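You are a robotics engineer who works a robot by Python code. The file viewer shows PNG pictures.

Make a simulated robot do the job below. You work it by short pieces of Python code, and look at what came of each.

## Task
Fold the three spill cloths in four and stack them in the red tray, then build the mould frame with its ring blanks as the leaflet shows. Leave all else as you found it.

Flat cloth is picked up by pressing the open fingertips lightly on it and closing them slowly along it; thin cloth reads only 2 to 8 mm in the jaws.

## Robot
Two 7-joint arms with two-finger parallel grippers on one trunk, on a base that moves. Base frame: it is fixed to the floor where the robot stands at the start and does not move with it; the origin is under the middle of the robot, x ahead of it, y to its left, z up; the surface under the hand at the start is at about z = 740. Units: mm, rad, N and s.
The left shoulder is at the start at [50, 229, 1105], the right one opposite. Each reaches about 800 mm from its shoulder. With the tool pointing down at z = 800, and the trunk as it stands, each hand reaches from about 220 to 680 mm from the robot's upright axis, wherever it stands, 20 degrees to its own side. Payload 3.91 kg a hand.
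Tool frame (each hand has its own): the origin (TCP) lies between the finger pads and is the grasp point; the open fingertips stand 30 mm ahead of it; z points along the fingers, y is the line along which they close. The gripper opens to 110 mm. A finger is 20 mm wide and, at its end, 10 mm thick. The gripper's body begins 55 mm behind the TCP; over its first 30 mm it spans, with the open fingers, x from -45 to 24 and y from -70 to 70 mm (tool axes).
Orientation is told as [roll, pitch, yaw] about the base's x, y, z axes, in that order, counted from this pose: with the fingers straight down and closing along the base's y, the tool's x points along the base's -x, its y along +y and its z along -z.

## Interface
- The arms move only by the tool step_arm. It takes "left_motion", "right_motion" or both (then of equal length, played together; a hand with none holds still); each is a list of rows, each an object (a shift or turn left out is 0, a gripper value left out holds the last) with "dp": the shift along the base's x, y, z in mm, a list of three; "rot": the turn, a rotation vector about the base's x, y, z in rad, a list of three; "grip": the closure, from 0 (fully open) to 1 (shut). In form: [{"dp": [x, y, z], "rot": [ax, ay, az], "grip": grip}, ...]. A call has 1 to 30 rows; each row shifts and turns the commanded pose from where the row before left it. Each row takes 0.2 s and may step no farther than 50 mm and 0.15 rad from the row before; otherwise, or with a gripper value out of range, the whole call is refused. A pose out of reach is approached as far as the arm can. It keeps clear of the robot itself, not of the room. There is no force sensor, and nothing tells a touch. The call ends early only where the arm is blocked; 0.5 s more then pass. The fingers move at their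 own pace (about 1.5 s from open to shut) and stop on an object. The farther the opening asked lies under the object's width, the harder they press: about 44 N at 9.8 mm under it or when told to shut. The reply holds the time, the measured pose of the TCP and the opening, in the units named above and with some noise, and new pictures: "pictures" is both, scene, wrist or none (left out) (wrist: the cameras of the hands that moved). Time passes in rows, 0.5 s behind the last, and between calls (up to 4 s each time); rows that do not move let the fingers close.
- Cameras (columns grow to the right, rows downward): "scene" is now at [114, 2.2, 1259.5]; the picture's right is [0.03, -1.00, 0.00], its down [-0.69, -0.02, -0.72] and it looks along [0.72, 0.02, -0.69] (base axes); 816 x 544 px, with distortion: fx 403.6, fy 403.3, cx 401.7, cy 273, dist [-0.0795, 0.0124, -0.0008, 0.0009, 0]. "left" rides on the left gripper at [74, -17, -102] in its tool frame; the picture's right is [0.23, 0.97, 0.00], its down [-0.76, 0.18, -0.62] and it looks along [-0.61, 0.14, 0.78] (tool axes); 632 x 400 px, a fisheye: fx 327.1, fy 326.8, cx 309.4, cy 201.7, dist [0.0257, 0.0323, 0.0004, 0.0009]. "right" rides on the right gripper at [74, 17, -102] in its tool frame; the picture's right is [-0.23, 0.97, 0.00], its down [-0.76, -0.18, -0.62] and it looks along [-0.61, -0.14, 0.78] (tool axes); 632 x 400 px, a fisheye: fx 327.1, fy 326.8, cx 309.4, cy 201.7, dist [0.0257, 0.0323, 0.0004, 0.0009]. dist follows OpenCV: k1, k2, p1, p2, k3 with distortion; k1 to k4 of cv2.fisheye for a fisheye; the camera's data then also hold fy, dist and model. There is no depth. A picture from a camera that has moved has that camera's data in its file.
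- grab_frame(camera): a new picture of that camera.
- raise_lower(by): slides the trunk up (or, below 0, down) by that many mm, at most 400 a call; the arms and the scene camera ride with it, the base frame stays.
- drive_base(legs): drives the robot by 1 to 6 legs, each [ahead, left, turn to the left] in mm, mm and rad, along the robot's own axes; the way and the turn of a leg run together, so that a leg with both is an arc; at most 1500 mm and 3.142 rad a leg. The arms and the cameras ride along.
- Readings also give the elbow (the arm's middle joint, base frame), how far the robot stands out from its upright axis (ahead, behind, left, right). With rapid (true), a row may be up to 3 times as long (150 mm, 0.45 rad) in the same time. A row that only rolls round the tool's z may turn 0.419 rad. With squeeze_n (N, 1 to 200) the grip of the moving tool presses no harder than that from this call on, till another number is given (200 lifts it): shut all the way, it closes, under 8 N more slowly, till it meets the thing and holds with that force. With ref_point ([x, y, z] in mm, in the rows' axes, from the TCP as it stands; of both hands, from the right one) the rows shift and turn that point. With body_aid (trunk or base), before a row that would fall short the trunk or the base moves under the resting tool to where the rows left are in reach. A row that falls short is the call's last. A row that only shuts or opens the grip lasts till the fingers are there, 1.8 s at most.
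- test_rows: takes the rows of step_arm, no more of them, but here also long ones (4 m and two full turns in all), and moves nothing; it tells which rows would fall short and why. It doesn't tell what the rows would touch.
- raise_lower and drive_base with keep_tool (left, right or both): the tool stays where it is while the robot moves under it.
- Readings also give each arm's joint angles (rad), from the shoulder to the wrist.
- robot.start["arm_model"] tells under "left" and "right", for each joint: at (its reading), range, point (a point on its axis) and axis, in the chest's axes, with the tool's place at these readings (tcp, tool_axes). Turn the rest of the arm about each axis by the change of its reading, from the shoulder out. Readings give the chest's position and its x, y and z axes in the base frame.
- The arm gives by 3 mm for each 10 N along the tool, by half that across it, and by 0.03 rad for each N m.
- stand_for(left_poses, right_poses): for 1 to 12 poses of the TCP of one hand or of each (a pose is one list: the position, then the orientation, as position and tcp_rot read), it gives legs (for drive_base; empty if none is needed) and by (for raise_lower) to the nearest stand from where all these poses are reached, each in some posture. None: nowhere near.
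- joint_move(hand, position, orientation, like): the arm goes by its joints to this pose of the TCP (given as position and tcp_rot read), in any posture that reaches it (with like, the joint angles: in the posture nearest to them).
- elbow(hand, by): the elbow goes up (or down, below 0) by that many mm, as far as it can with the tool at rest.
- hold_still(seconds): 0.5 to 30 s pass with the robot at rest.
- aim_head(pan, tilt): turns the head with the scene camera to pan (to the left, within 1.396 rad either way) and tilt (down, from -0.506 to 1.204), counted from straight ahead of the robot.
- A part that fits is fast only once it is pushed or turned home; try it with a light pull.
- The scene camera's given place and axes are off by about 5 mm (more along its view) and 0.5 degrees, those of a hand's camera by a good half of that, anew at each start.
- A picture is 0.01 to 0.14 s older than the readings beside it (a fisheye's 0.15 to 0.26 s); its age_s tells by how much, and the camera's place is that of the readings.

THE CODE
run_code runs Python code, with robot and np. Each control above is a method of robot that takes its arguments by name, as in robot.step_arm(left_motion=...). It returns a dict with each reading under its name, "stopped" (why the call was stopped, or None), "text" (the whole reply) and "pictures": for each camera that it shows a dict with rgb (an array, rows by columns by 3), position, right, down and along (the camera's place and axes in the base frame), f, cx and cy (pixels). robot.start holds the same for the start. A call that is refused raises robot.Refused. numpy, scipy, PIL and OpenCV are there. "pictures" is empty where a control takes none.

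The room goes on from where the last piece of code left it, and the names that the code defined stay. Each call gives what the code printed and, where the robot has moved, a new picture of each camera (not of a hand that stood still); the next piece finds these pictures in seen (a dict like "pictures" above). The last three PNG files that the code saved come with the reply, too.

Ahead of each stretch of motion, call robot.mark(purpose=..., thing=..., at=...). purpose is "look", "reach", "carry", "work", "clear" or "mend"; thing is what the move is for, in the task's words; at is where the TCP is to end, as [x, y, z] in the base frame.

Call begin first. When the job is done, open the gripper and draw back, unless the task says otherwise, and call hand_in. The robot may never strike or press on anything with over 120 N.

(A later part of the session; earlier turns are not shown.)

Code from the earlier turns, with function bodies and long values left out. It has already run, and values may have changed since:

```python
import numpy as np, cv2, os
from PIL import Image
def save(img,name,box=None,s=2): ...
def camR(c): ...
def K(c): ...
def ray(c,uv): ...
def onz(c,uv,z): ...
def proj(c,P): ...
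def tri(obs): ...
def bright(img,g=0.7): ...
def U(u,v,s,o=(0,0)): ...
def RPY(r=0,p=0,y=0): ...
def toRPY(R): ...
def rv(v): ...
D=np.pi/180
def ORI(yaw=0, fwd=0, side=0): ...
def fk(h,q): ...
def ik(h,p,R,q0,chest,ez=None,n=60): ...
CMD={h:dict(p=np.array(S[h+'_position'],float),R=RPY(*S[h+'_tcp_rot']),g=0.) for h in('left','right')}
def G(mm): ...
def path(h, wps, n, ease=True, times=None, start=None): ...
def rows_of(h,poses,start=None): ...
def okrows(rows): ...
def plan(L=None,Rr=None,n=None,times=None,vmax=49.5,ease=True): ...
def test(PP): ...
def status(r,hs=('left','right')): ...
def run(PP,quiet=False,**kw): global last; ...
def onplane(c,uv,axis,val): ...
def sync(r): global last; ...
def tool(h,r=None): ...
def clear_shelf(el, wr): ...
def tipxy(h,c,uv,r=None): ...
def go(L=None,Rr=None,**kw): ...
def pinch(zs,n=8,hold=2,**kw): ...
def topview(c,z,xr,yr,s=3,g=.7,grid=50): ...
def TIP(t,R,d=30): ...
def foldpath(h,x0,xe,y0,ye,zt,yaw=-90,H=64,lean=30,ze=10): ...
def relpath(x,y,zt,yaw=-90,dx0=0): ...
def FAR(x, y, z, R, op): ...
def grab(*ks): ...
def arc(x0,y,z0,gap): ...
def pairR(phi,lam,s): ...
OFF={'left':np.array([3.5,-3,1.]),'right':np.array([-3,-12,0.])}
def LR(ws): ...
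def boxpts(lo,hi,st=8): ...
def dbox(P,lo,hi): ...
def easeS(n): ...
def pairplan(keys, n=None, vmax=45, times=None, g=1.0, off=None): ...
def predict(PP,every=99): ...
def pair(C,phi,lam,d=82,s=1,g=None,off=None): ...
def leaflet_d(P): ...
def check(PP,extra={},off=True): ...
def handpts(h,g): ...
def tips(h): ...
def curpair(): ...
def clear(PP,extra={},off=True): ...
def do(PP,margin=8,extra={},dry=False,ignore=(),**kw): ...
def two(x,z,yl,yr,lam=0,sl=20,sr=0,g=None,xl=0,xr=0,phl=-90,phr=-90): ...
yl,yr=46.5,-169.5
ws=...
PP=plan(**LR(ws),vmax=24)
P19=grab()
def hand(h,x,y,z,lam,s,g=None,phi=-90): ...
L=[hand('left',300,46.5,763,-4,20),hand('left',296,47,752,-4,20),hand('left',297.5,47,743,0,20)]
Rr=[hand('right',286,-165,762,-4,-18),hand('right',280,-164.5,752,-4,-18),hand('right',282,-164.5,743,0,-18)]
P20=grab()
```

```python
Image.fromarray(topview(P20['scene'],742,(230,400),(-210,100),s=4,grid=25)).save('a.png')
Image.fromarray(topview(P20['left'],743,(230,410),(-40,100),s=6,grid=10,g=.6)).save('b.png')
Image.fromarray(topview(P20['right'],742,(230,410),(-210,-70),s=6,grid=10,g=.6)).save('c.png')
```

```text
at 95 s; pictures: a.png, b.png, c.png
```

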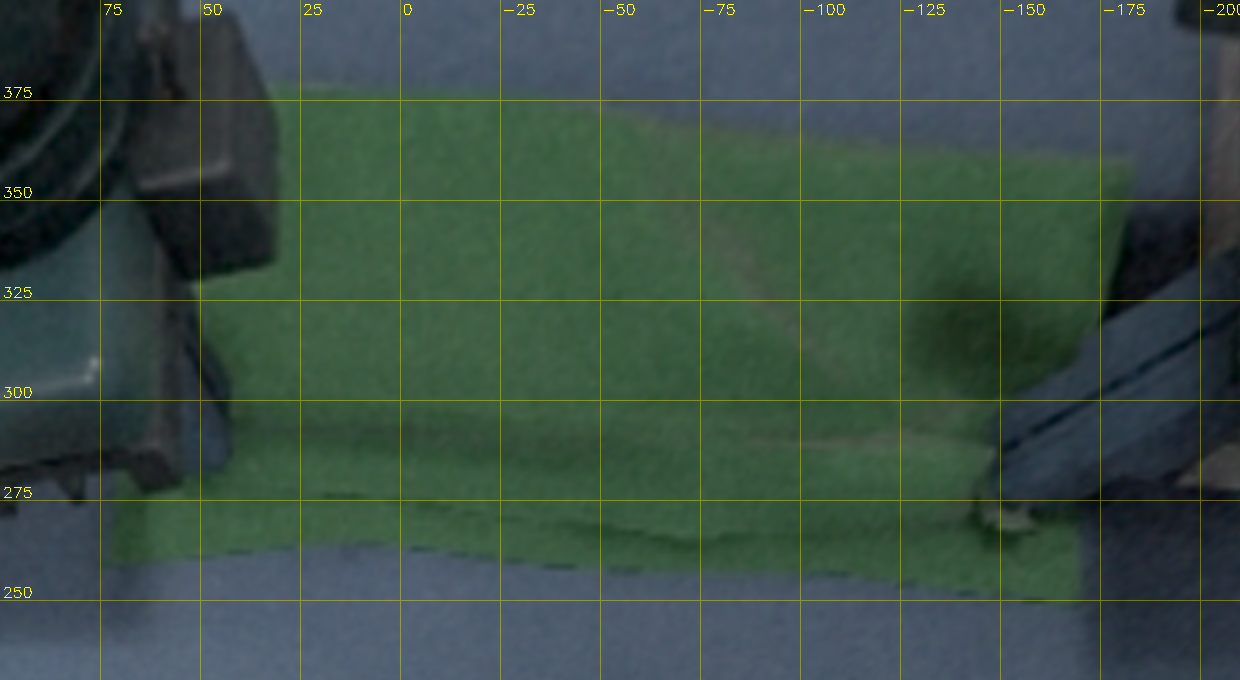

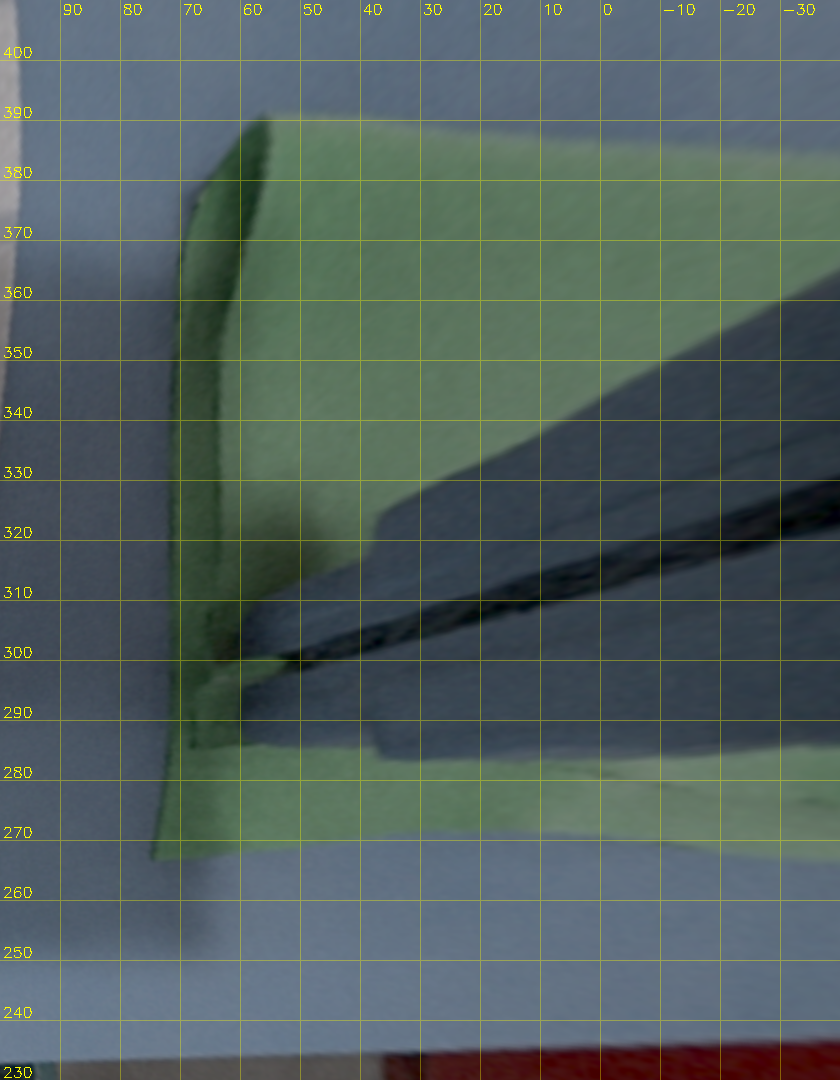

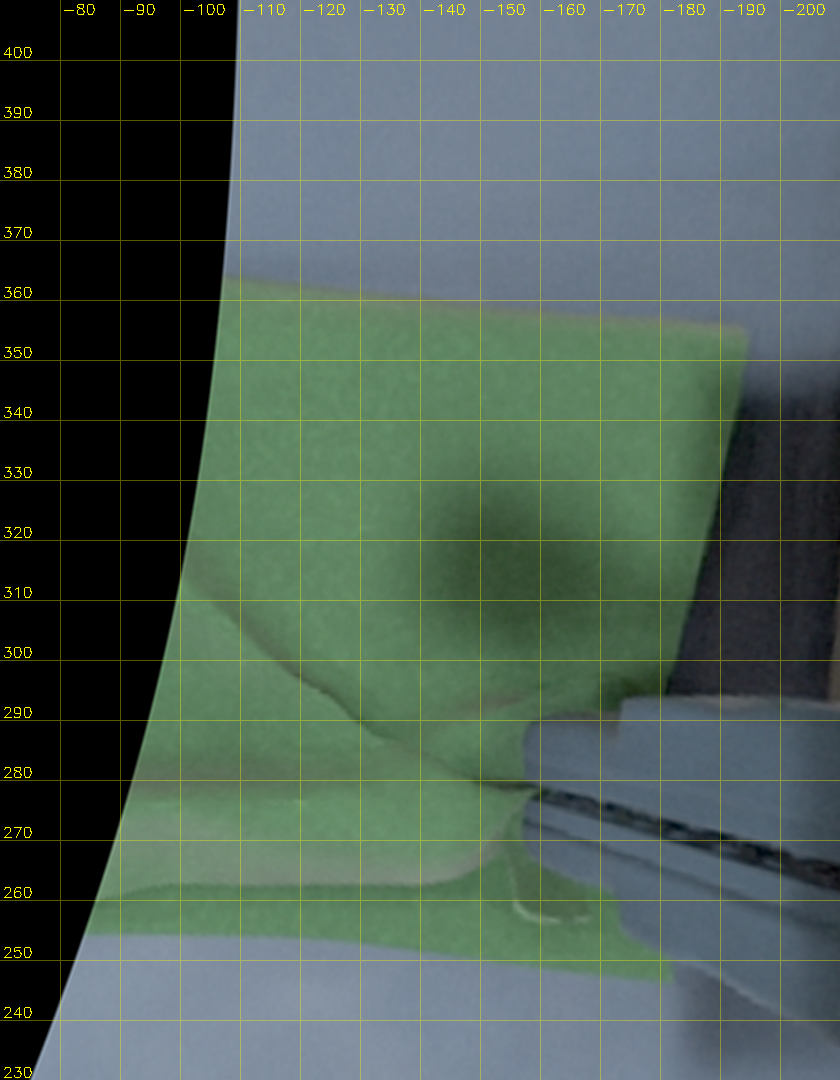

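```python
cl,cr=CMD['left'],CMD['right']
PP={'left':[],'right':[]}
for i in range(6):
    f=(i+1)/6
    PP['left'].append((cl['p']+[-9*f,0,0.6],cl['R'],G(2+20*f)))
    PP['right'].append((cr['p']+[-12*f,0,1.0],cr['R'],G(1+27*f)))
for h,dy in(('left',4),('right',-4)):
    p,R,g=PP[h][-1]
    PP[h]+= [(p,R,g),(p+[0,0,8],R,g),(p+[0,dy,24],R,g),(p+[2,2*dy,36],R,g)]
r=do(PP)
P21=grab()
Image.fromarray(topview(P21['scene'],742,(230,400),(-210,100),s=4,grid=25)).save('a.png')
Image.fromarray(topview(P21['left'],743,(230,410),(-40,100),s=6,grid=10,g=.6)).save('b.png')
Image.fromarray(topview(P21['right'],742,(230,410),(-210,-70),s=6,grid=10,g=.6)).save('c.png')
```

```text
{'left zmin': (739, 0), 'right zmin': (741, 6)}
10 rows: every row is in reach
left p [290.7  65.2 808.4] err [ 0.2 -0.1  0.6] rerr(deg) [ 0.1 -0.1  0. ] open 22.3 elbow [267.0, 418.9, 1066.0] q [1.456, 0.41, -1.838, 1.927, 1.36, -0.97, -0.014]
right p [ 271.3 -182.9  808.7] err [-0.7 -1.1  0.2] rerr(deg) [ 0.1 -0.3  0. ] open 28.2 elbow [71.1, -441.0, 1095.0] q [1.541, 1.323, -1.96, 2.136, -1.569, 0.993, -0.824]
chest [-72.3, 83.9, 1105.4] stopped None t 97.7
at 98 s; pictures: scene, right, left, a.png, b.png, c.png
```

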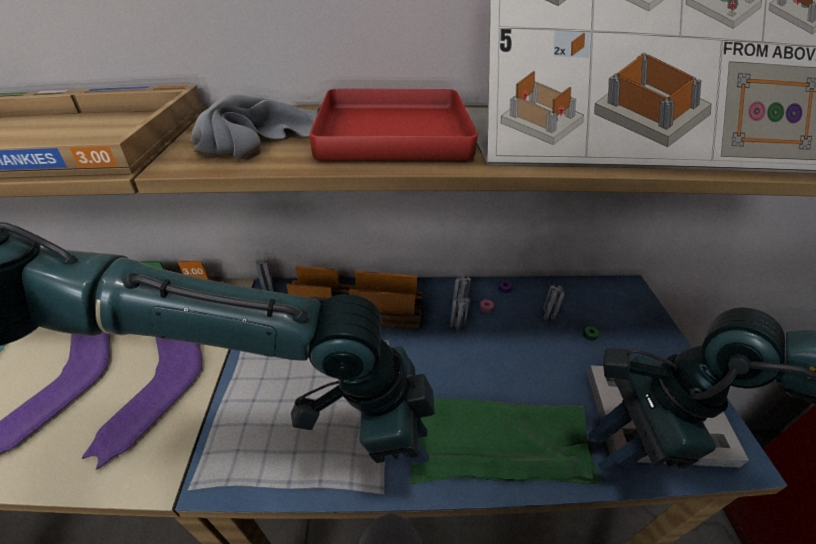

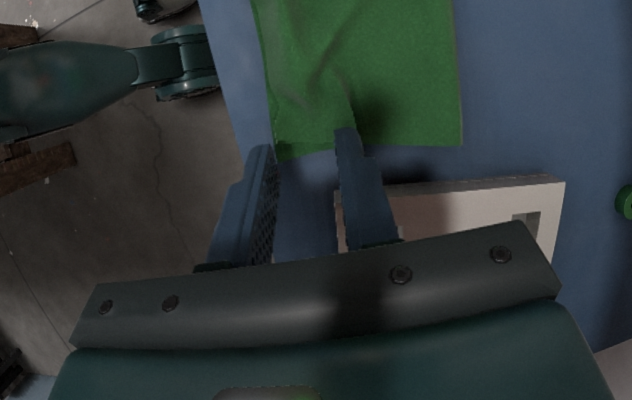

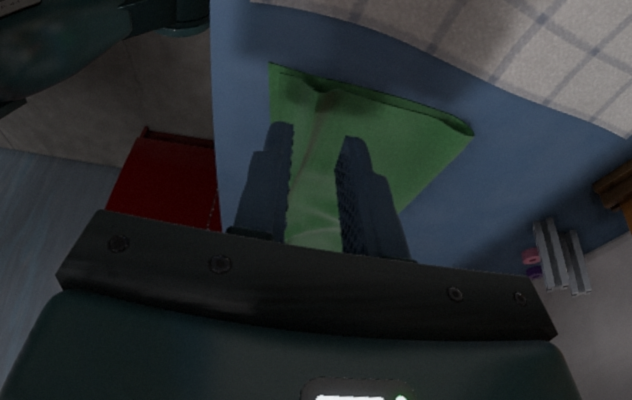

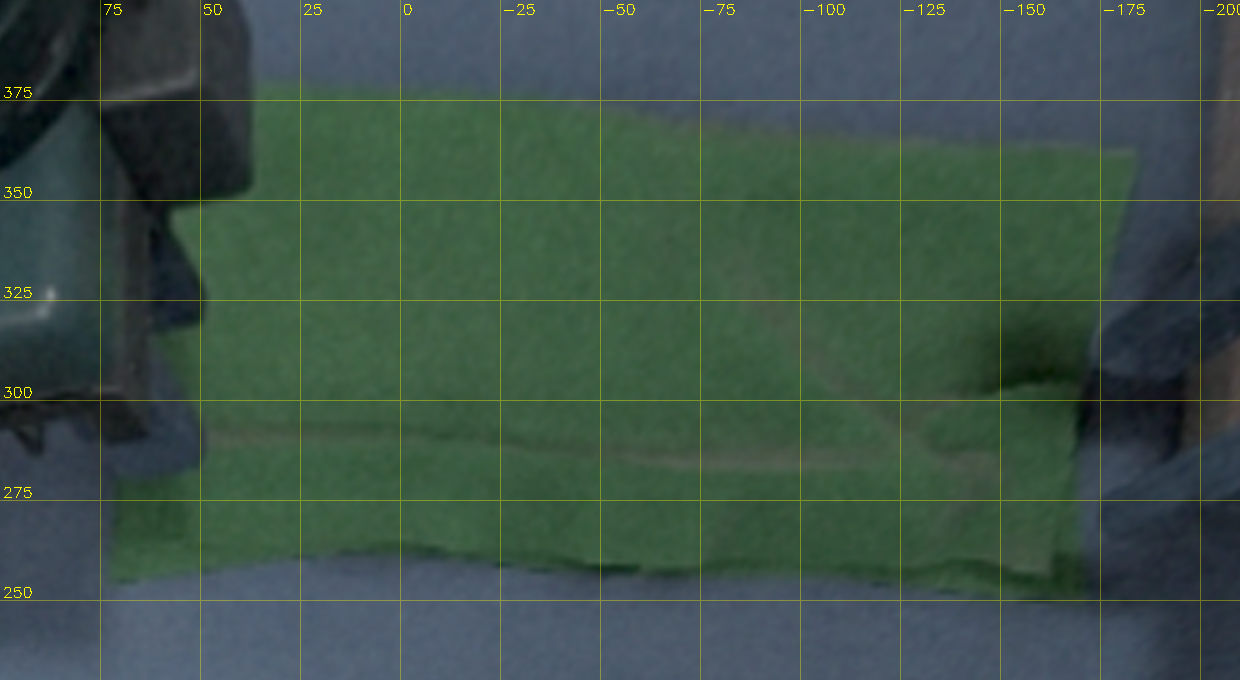

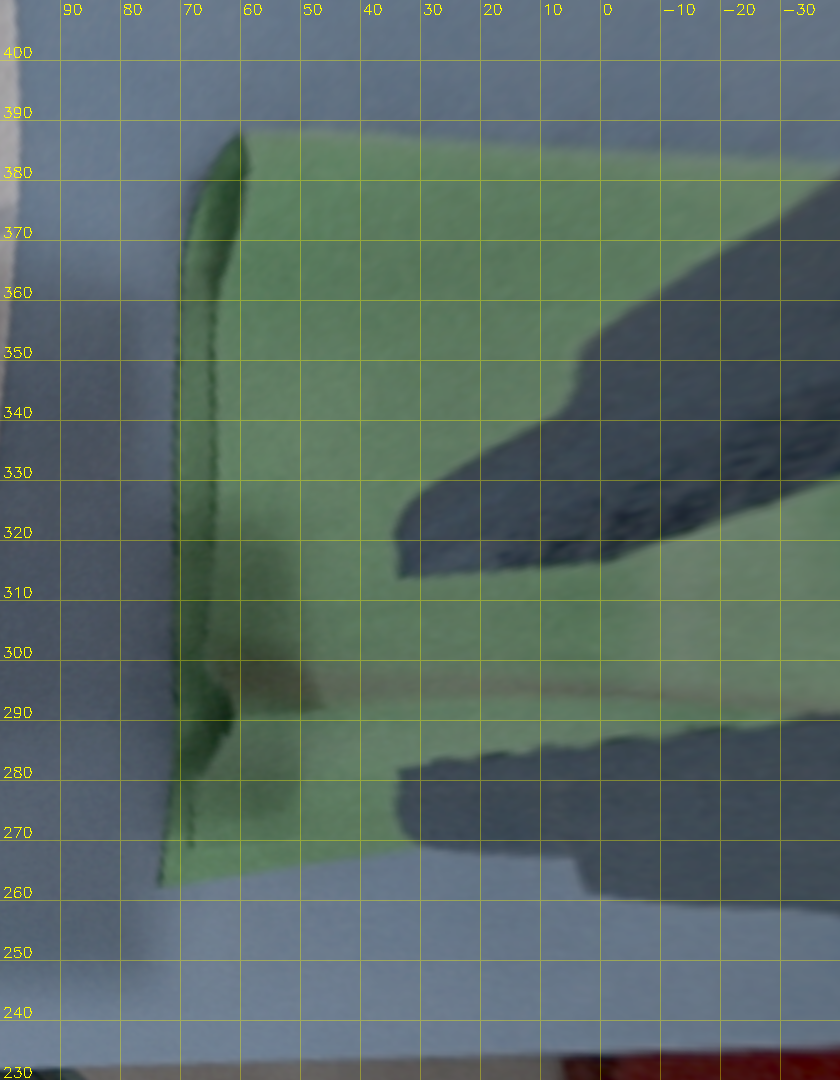

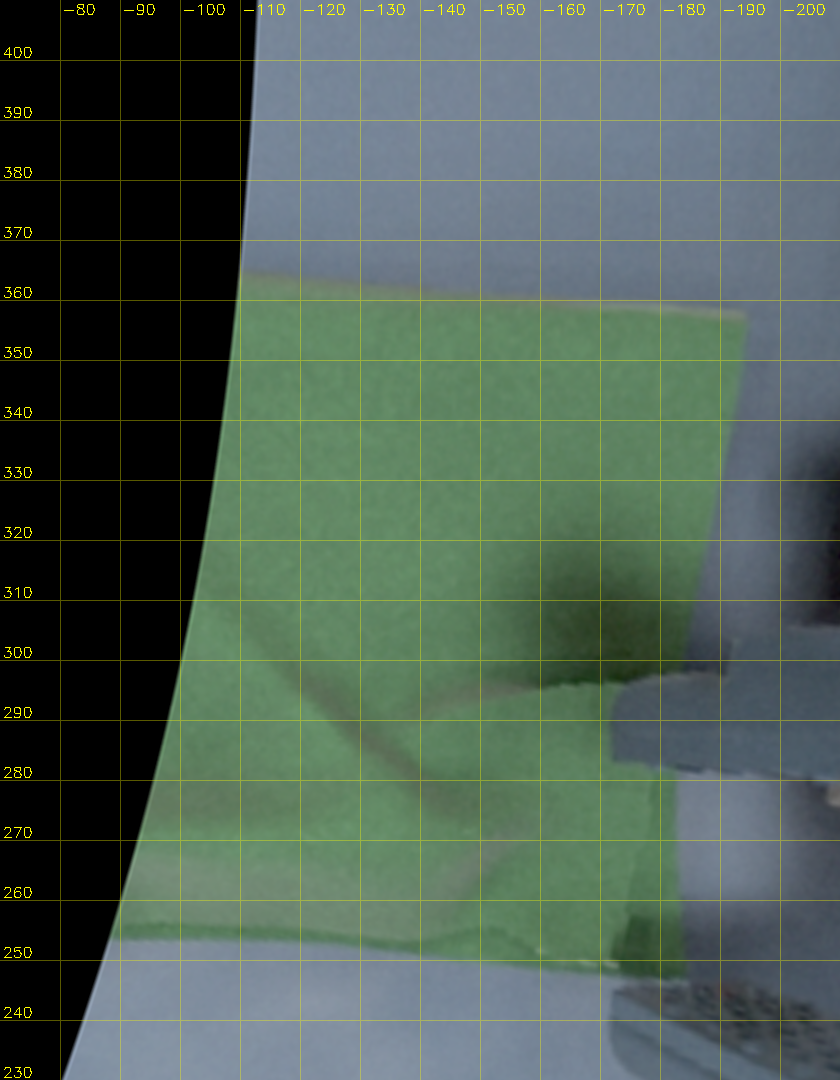

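```python
SPL={'left':2,'right':-9}
FLIP={'left':np.eye(3),'right':rv([0,0,np.pi])}
def pair(C,phi,lam,d=92,s=1,g=None,off=None):
    off=off or OFF
    u=np.array([np.cos(phi*D),np.sin(phi*D),0]); C=np.array(C,float); out={}
    for h,sg in(('left',1),('right',-1)):
        R=pairR(phi,lam,SPL[h]*s)@FLIP[h]; out[h]=(TIP(C-sg*u*d/2+off[h],R),R,g)
    return out
w=pair([318,-53,765],-5,0,d=100,g=G(40))
PPa=plan(L=[([272,20,815],ORI(-50,2),G(40)),w['left']],Rr=[([335,-160,812],ORI(-135,-3),G(40)),w['right']])
print(clear(PPa));test(PPa)
KEYS=[(318,-53,743,-5,0,92,1),(308,-52,790,-8,0,92,1),(290,-46,850,-22,2,92,1),(282,-30,905,-48,6,92,1),(290,20,1020,-80,20,92,1),(325,75,1155,-90,40,92,1),(400,96,1235,-90,52,92,1),(520,96,1228,-90,55,92,1),(610,96,1196,-90,55,92,1),(560,96,1135,-90,48,92,1),(505,96,1100,-90,40,92,1)]
PPb=pairplan(KEYS)
PPc={h:PPa[h][2::3]+PPb[h] for h in PPa}
print(clear(PPc));test(PPc);predict(PPc,4)
```

```text
{'left shelf': (101, 0), 'left wall': (306, 0), 'left leaflet': (99, 0), 'left zmin': (765, 14), 'right shelf': (29, 10), 'right wall': (163, 14), 'right leaflet': (99, 0), 'right zmin': (763, 14), 'hands': (19, 12), 'left forearm': (61, 6), 'right forearm': (36, 10)}
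15 rows: every row is in reach
{'left shelf': (9, 36), 'left wall': (44, 31), 'left leaflet': (96, 13), 'left zmin': (751, 5), 'right shelf': (0, 8), 'right wall': (43, 31), 'right leaflet': (6, 31), 'right zmin': (750, 5), 'hands': (15, 5), 'left forearm': (61, 1), 'right forearm': (3, 8)}
37 rows: every row is in reach
left 3 [270.8 -28.9 804.2] e0 elb [ 280.6  261.5 1059.5] wr [265.6 -31.6 994.2] shelf 68 [1.43, -0.1, -1.8, 1.56, 1.41, -1.38, 1.38]
left 7 [260.8 -45.9 836.5] e0 elb [ 280.3  250.6 1072.7] wr [ 254.2  -45.3 1026.4] shelf 68 [1.47, -0.14, -1.73, 1.57, 1.44, -1.42, 1.55]
left 11 [248.2 -15.8 911. ] e0 elb [ 285.5  273.5 1120.3] wr [ 235.3  -22.2 1100.4] shelf 67 [1.62, -0.06, -1.63, 1.75, 1.55, -1.55, 1.18]
left 15 [259.3  19.5 970.4] e0 elb [ 283.4  305.3 1160. ] wr [ 228.3    9.8 1157.6] shelf 85 [1.75, 0.04, -1.55, 1.86, 1.6, -1.64, 0.75]
left 19 [ 277.    66.9 1060.6] e0 elb [ 265.8  357.  1213. ] wr [ 207.    63.1 1237.1] shelf 130 [1.92, 0.21, -1.42, 2.0, 1.61, -1.74, 0.36]
left 23 [ 316.9  124.1 1195.3] e0 elb [ 222.8  420.6 1263. ] wr [ 188.8  130.8 1335.5] shelf 196 [2.12, 0.42, -1.28, 2.01, 1.5, -1.8, -0.01]
left 27 [ 438.5  140.  1251.5] e0 elb [ 226.3  421.9 1256.5] wr [ 284.6  146.8 1362.7] shelf 189 [2.1, 0.42, -1.36, 1.7, 1.21, -1.61, -0.35]
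left 31 [ 588.9  140.  1214.2] e0 elb [ 260.3  370.3 1220.9] wr [ 433.4  146.8 1323.2] shelf 139 [1.95, 0.25, -1.46, 1.16, 1.08, -1.29, -0.63]
left 35 [ 496.  140. 1127.] e0 elb [ 256.6  414.8 1196.7] wr [ 371.3  146.8 1270.3] shelf 127 [1.88, 0.4, -1.45, 1.58, 1.21, -1.5, -0.4]
left 36 [ 489.2  140.  1124. ] e0 elb [ 256.2  416.4 1196.2] wr [ 367.2  146.8 1269.5] shelf 127 [1.88, 0.4, -1.45, 1.6, 1.22, -1.51, -0.39]
left forearm-shelf room 61
right 3 [ 362.8 -102.6  801.9] e0 elb [ 224.4 -333.5 1091.8] wr [ 387.4 -102.   990.3] shelf 37 [1.54, 0.71, -1.9, 1.72, -1.54, 1.3, 0.83]
right 7 [350.5 -72.2 835.1] e0 elb [ 230.3 -326.  1104.4] wr [ 379.7  -78.  1022.8] shelf 11 [1.59, 0.68, -1.86, 1.78, -1.46, 1.34, 1.24]
right 11 [320.9 -82.  909.6] e0 elb [ 190.7 -369.4 1134.7] wr [ 337.6 -109.7 1096.9] shelf 31 [1.73, 0.87, -1.79, 2.01, -1.37, 1.35, 1.72]
right 15 [300.6 -74.7 969. ] e0 elb [ 162.4 -389.4 1157.6] wr [ 287.7 -116.  1154. ] shelf 98 [1.86, 0.97, -1.72, 2.19, -1.37, 1.32, 2.25]
right 19 [ 285.2  -38.7 1059.2] e0 elb [ 162.1 -372.2 1209.9] wr [ 221.3  -78.3 1233.8] shelf 198 [2.09, 0.88, -1.61, 2.31, -1.4, 1.36, 2.85]
right 23 [ 310.6   17.3 1194.1] e0 elb [  93.5 -298.7 1349.4] wr [ 184.   -12.4 1332.6] shelf 292 [2.72, 0.58, -1.91, 2.12, -1.31, 1.15, 3.0]
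right 27 [ 432.3   33.3 1250.3] e0 elb [ 133.9 -258.9 1348.7] wr [ 280.2    3.6 1360.2] shelf 261 [2.6, 0.43, -1.98, 1.75, -1.51, 1.04, 2.84]
right 31 [ 582.7   33.3 1213. ] e0 elb [ 214.2 -205.6 1297.6] wr [ 429.     3.6 1320.7] shelf 193 [2.28, 0.25, -2.03, 1.23, -1.54, 0.87, 2.56]
right 35 [ 489.7   33.3 1125.8] e0 elb [ 197.4 -242.6 1302.2] wr [ 366.5    3.6 1267.3] shelf 144 [2.33, 0.38, -2.06, 1.63, -1.49, 0.95, 2.78]
right 36 [ 483.    33.3 1122.7] e0 elb [ 196.2 -244.4 1302.7] wr [ 362.3    3.6 1266.5] shelf 145 [2.34, 0.38, -2.06, 1.65, -1.48, 0.96, 2.79]
right forearm-shelf room 3
at 98 s; pictures: scene
```

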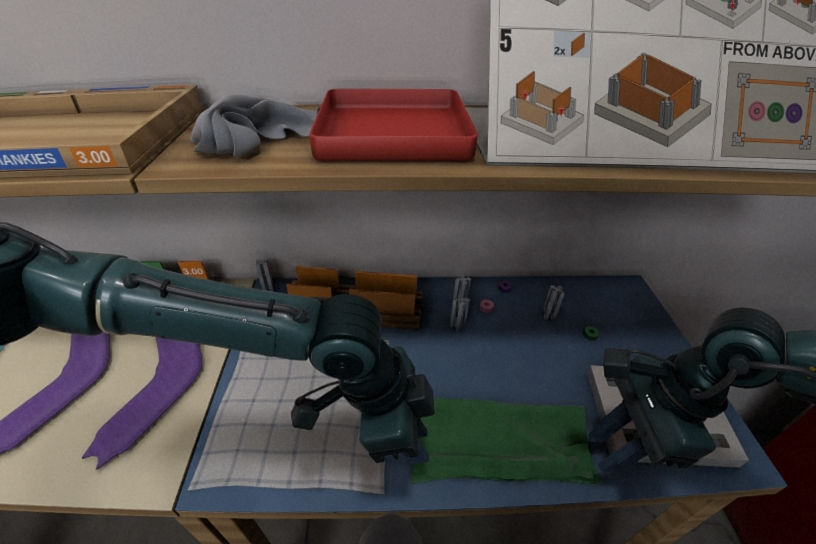

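```python
robot.mark(purpose='mend',thing='green spill cloth',at=[298,-175,772])
PP=plan(Rr=[hand('right',297,-165,756,0,-18,G(32)),hand('right',298,-165,743.6,0,-18,G(32))],times=[3,5],vmax=14)
p,R,g=PP['right'][-1]
for i in range(5):
    f=(i+1)/5; PP['right'].append((p+[7.5*f,0,0],R,G(32+15*f)))
p,R,g=PP['right'][-1]
PP['right']+=[(p,R,g),(p+[0,0,8],R,g),(p+[3,-2,26],R,g)]
r=do(PP)
P22=grab()
Image.fromarray(topview(P22['scene'],742,(230,400),(-210,100),s=4,grid=25)).save('a.png')
Image.fromarray(topview(P22['right'],742,(230,410),(-210,-70),s=6,grid=10,g=.6)).save('c.png')
```

```text
{'right zmin': (741, 12)}
15 rows: every row is in reach
right p [ 307.9 -176.3  798.1] err [-0.6 -0.  -0. ] rerr(deg) [-0.1 -0.1 -0.1] open 46.6 elbow [107.0, -426.8, 1093.9] q [1.548, 1.201, -1.974, 1.998, -1.511, 0.969, -0.853]
chest [-72.2, 84.0, 1104.3] stopped None t 101.2
at 101 s; pictures: scene, right, a.png, c.png
```

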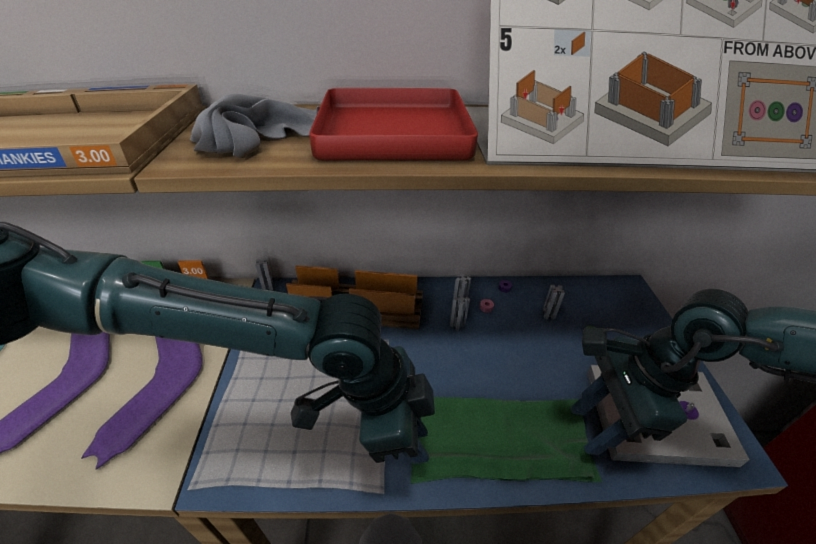

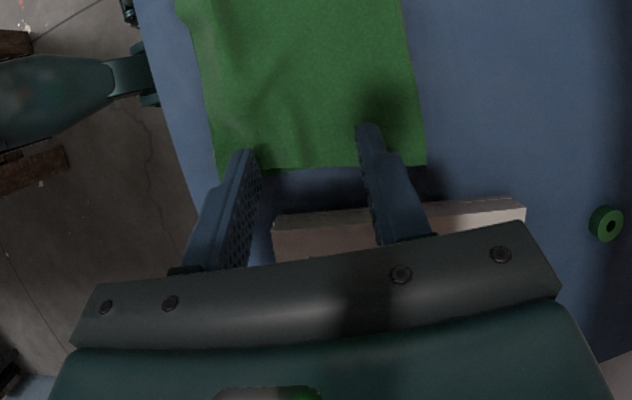

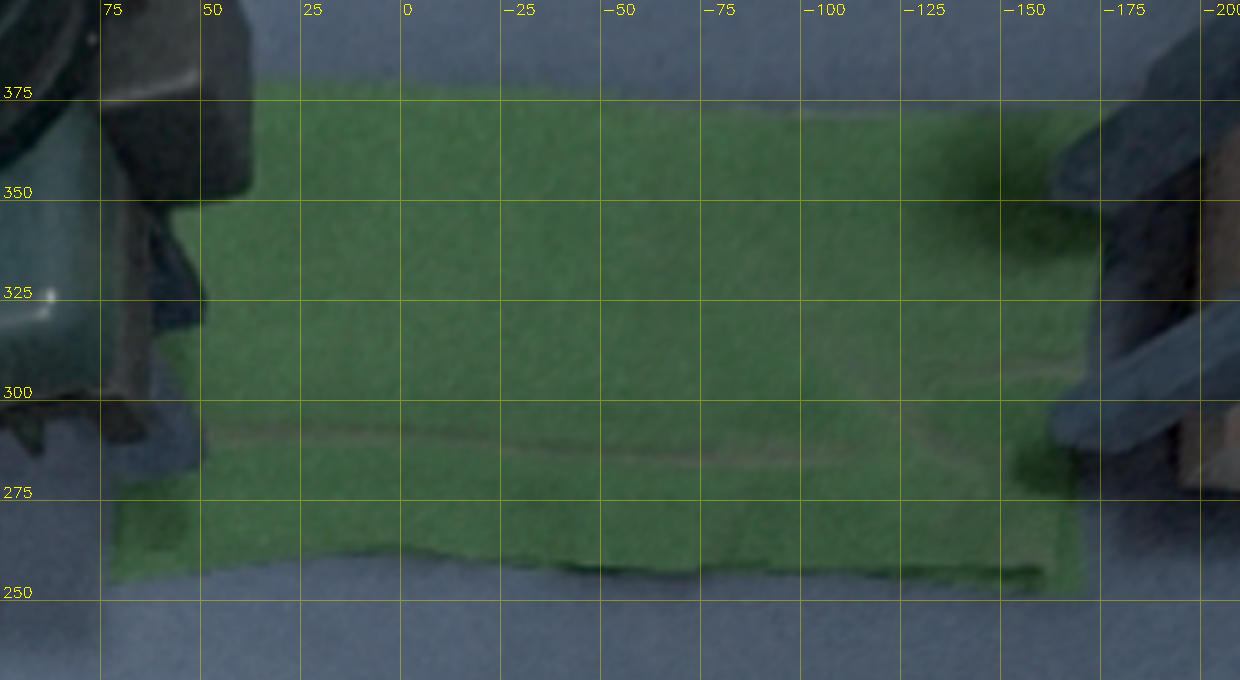

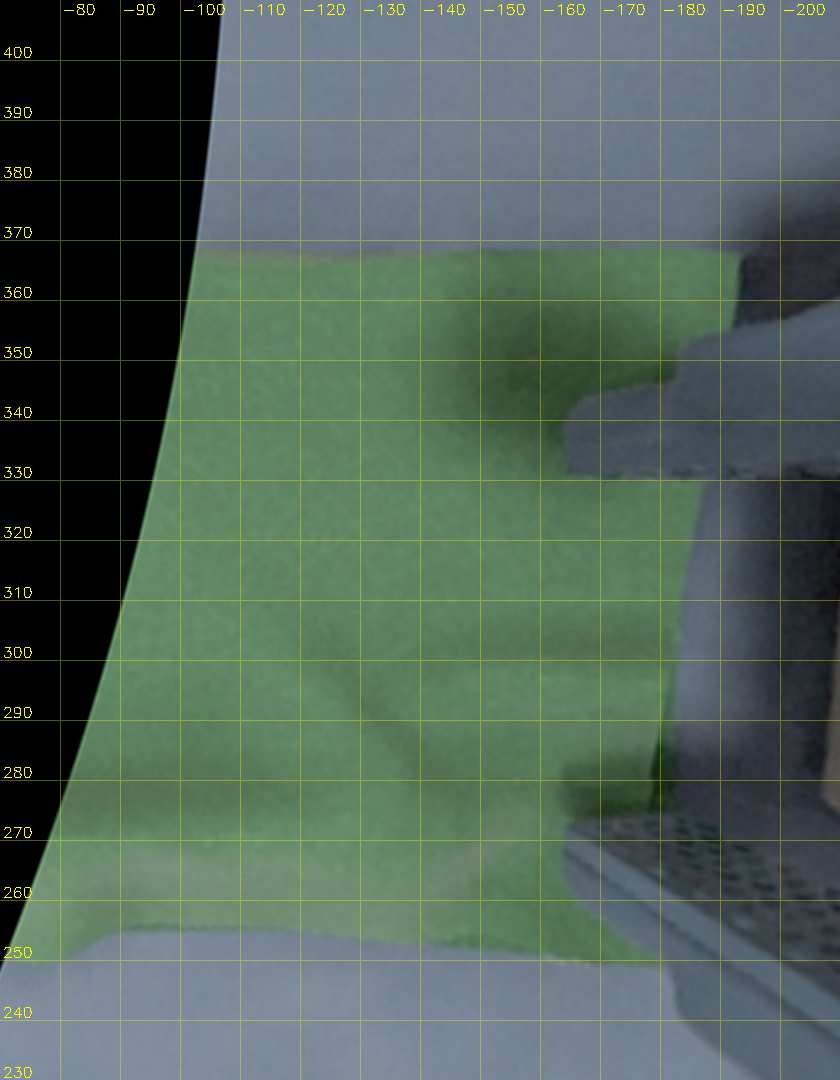

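```python
w=pair([317,-53,763],-4,0,d=96,g=G(36))
PPa=plan(L=[([270,22,812],ORI(-48,2),G(36)),w['left']],Rr=[([335,-158,808],ORI(-135,-3),G(38)),w['right']])
robot.mark(purpose='reach',thing='green spill cloth',at=w['right'][0].tolist())
r=do(PPa)
P23=grab()
Image.fromarray(topview(P23['left'],743,(230,400),(-220,100),s=4,grid=25,g=.6)).save('a.png')
Image.fromarray(topview(P23['right'],742,(230,400),(-220,100),s=4,grid=25,g=.6)).save('b.png')
```

```text
{'left zmin': (763, 14), 'right shelf': (33, 11), 'right zmin': (761, 14), 'hands': (14, 12), 'right forearm': (39, 13)}
15 rows: every row is in reach
left p [271.3 -52.3 794.2] err [-0.3  0.3  0.2] rerr(deg) [-0.1  0.2  0.2] open 35.8 elbow [275.1, 242.1, 1049.0] q [1.403, -0.168, -1.792, 1.47, 1.389, -1.361, 1.611]
right p [365.4 -68.9 792.6] err [-1.2 -0.2 -0. ] rerr(deg) [-0.2 -0.1  0. ] open 36.7 elbow [243.0, -305.0, 1091.0] q [1.552, 0.604, -1.937, 1.66, -1.478, 1.267, 1.091]
chest [-72.2, 84.0, 1103.4] stopped None t 104.6
at 105 s; pictures: scene, right, left, a.png, b.png
```

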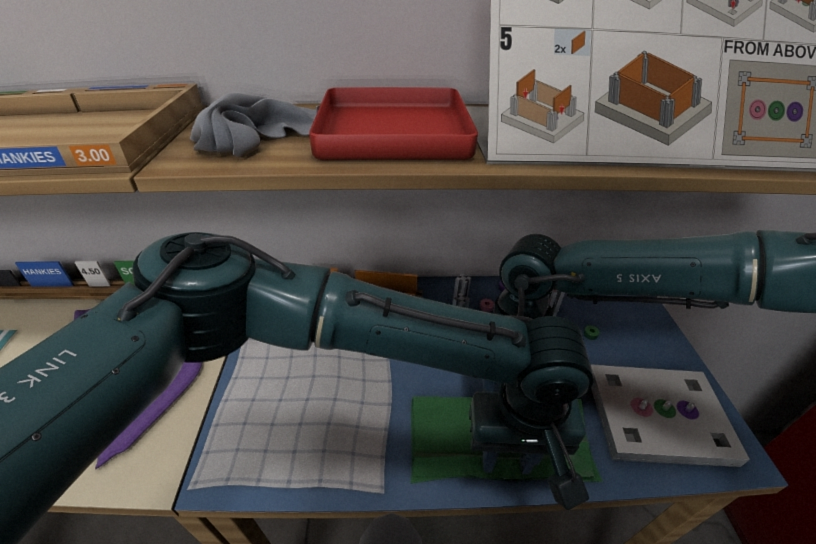

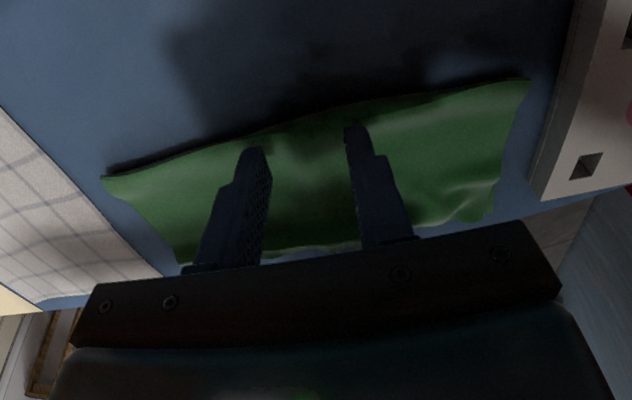

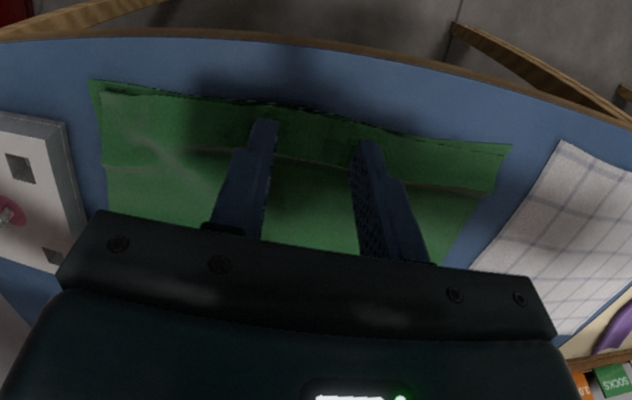

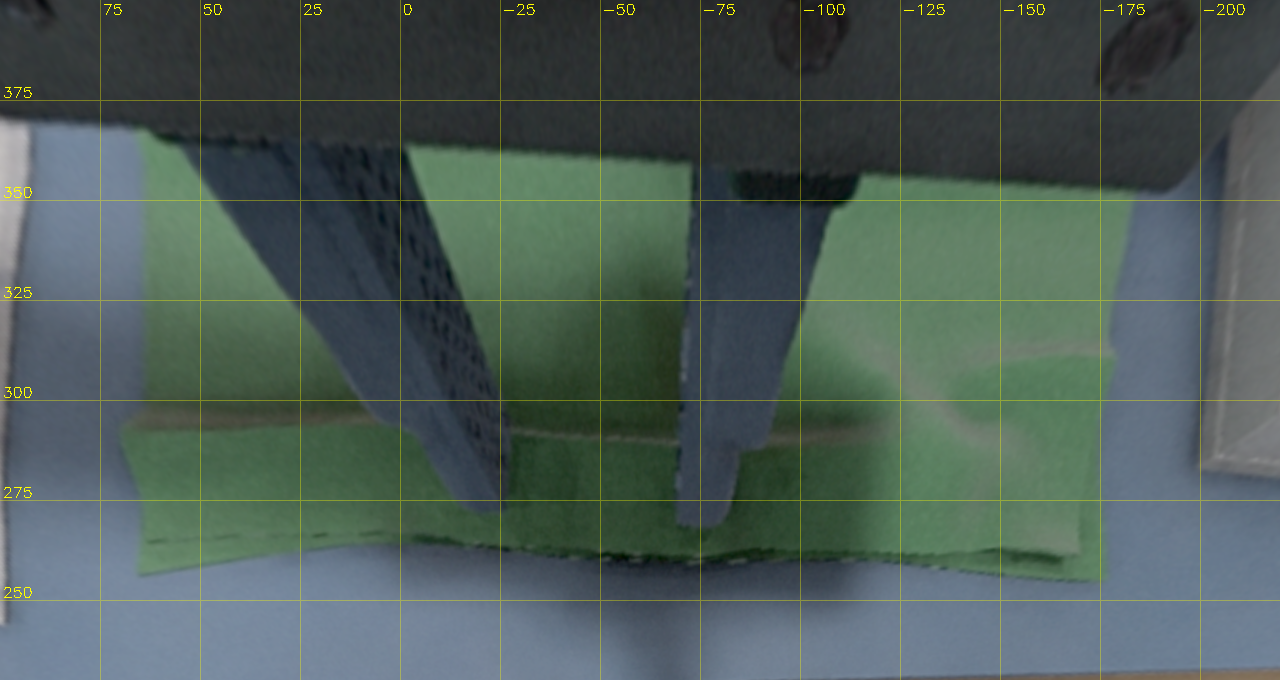

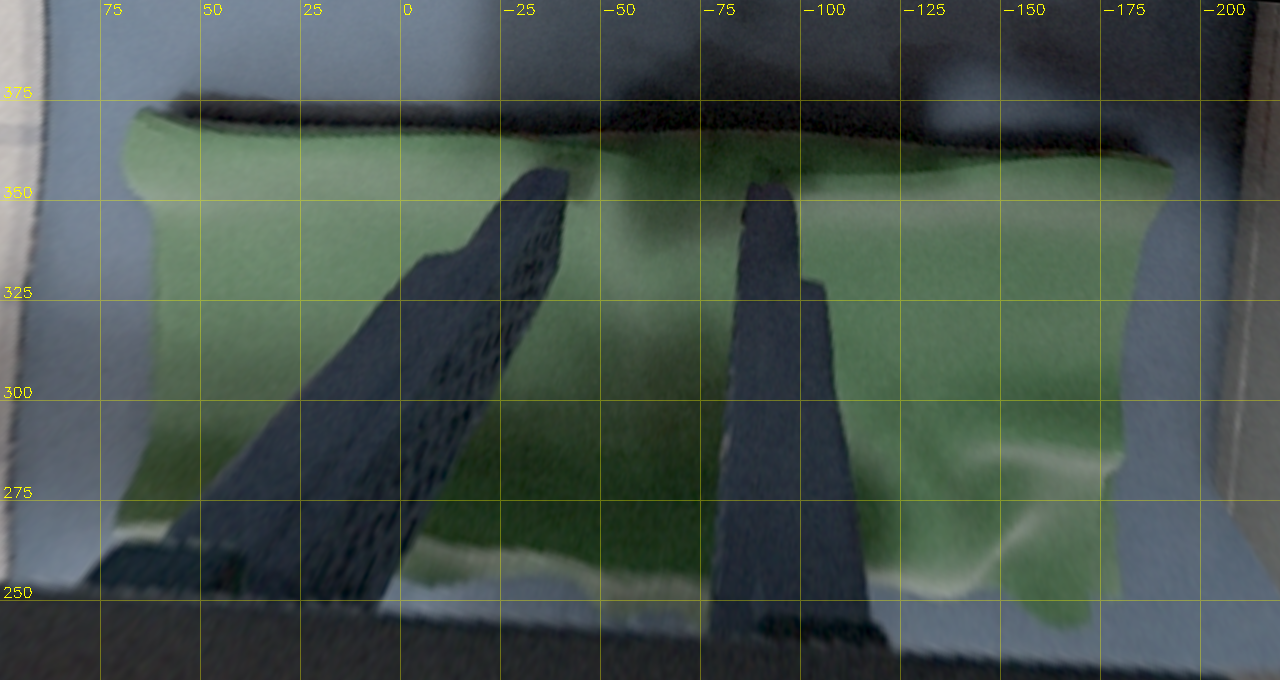

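```python
RL=pairR(-4,0,1.5); RR_=pairR(-4,0,-9)@FLIP['right']
PP=plan(L=[(TIP([276,-56,752],RL),RL),(TIP([276,-56,739.3],RL),RL)],Rr=[(TIP([361,-64.5,751],RR_),RR_),(TIP([361,-64.5,739.5],RR_),RR_)],n=4,times=[1,2])
r=do(PP)
```

```text
{'left zmin': (738, 3), 'right zmin': (738, 3), 'hands': (14, 3)}
4 rows: every row is in reach
left p [274.7 -55.6 771.8] err [-0.5  0.3  2.5] rerr(deg) [0.  0.1 0.1] open 35.8 elbow [271.1, 235.9, 1035.0] q [1.358, -0.187, -1.819, 1.405, 1.368, -1.335, 1.578]
right p [364.9 -65.2 771.6] err [-0.8 -0.4  2.5] rerr(deg) [-0.  -0.4  0.1] open 36.0 elbow [245.9, -300.0, 1079.0] q [1.508, 0.581, -1.948, 1.632, -1.508, 1.23, 1.091]
chest [-72.7, 84.2, 1103.5] stopped None t 106.0
at 106 s; pictures: scene, right, left
```

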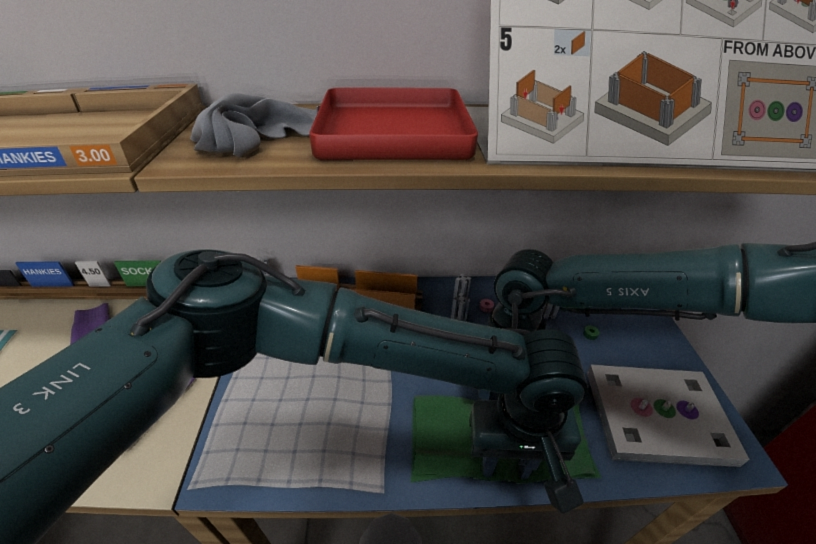

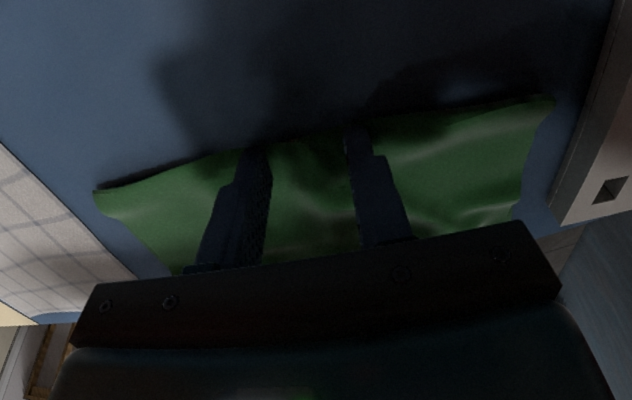

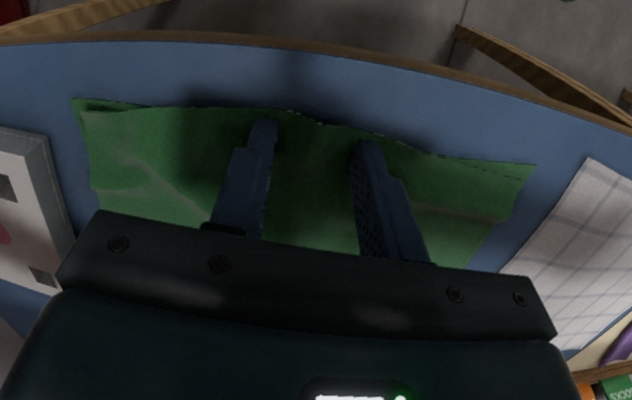

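```python
robot.mark(purpose='work',thing='green spill cloth',at=CMD['right']['p'].tolist())
r=pinch({'left':CMD['left']['p'][2]-1,'right':CMD['right']['p'][2]-1},n=10,hold=1)
P24=grab()
Image.fromarray(topview(P24['left'],743,(230,400),(-220,100),s=4,grid=25,g=.6)).save('a.png')
save(bright(P24['right']['rgb'],.45),'b.png',box=(60,50,580,280),s=3)
```

```text
left p [273.5 -55.9 772.1] err [-1.7  0.   3.8] rerr(deg) [-0.1 -0.1 -0.1] open 2.8 elbow [271.1, 235.9, 1035.0] q [1.356, -0.187, -1.819, 1.408, 1.365, -1.335, 1.578]
right p [364.9 -64.  772. ] err [-0.8  0.8  3.9] rerr(deg) [ 0.   0.1 -0.1] open 1.8 elbow [247.0, -299.1, 1079.0] q [1.504, 0.578, -1.944, 1.623, -1.499, 1.236, 1.087]
chest [-73.4, 84.4, 1103.5] stopped None t 114.8
at 115 s; pictures: scene, right, left, a.png, b.png
```

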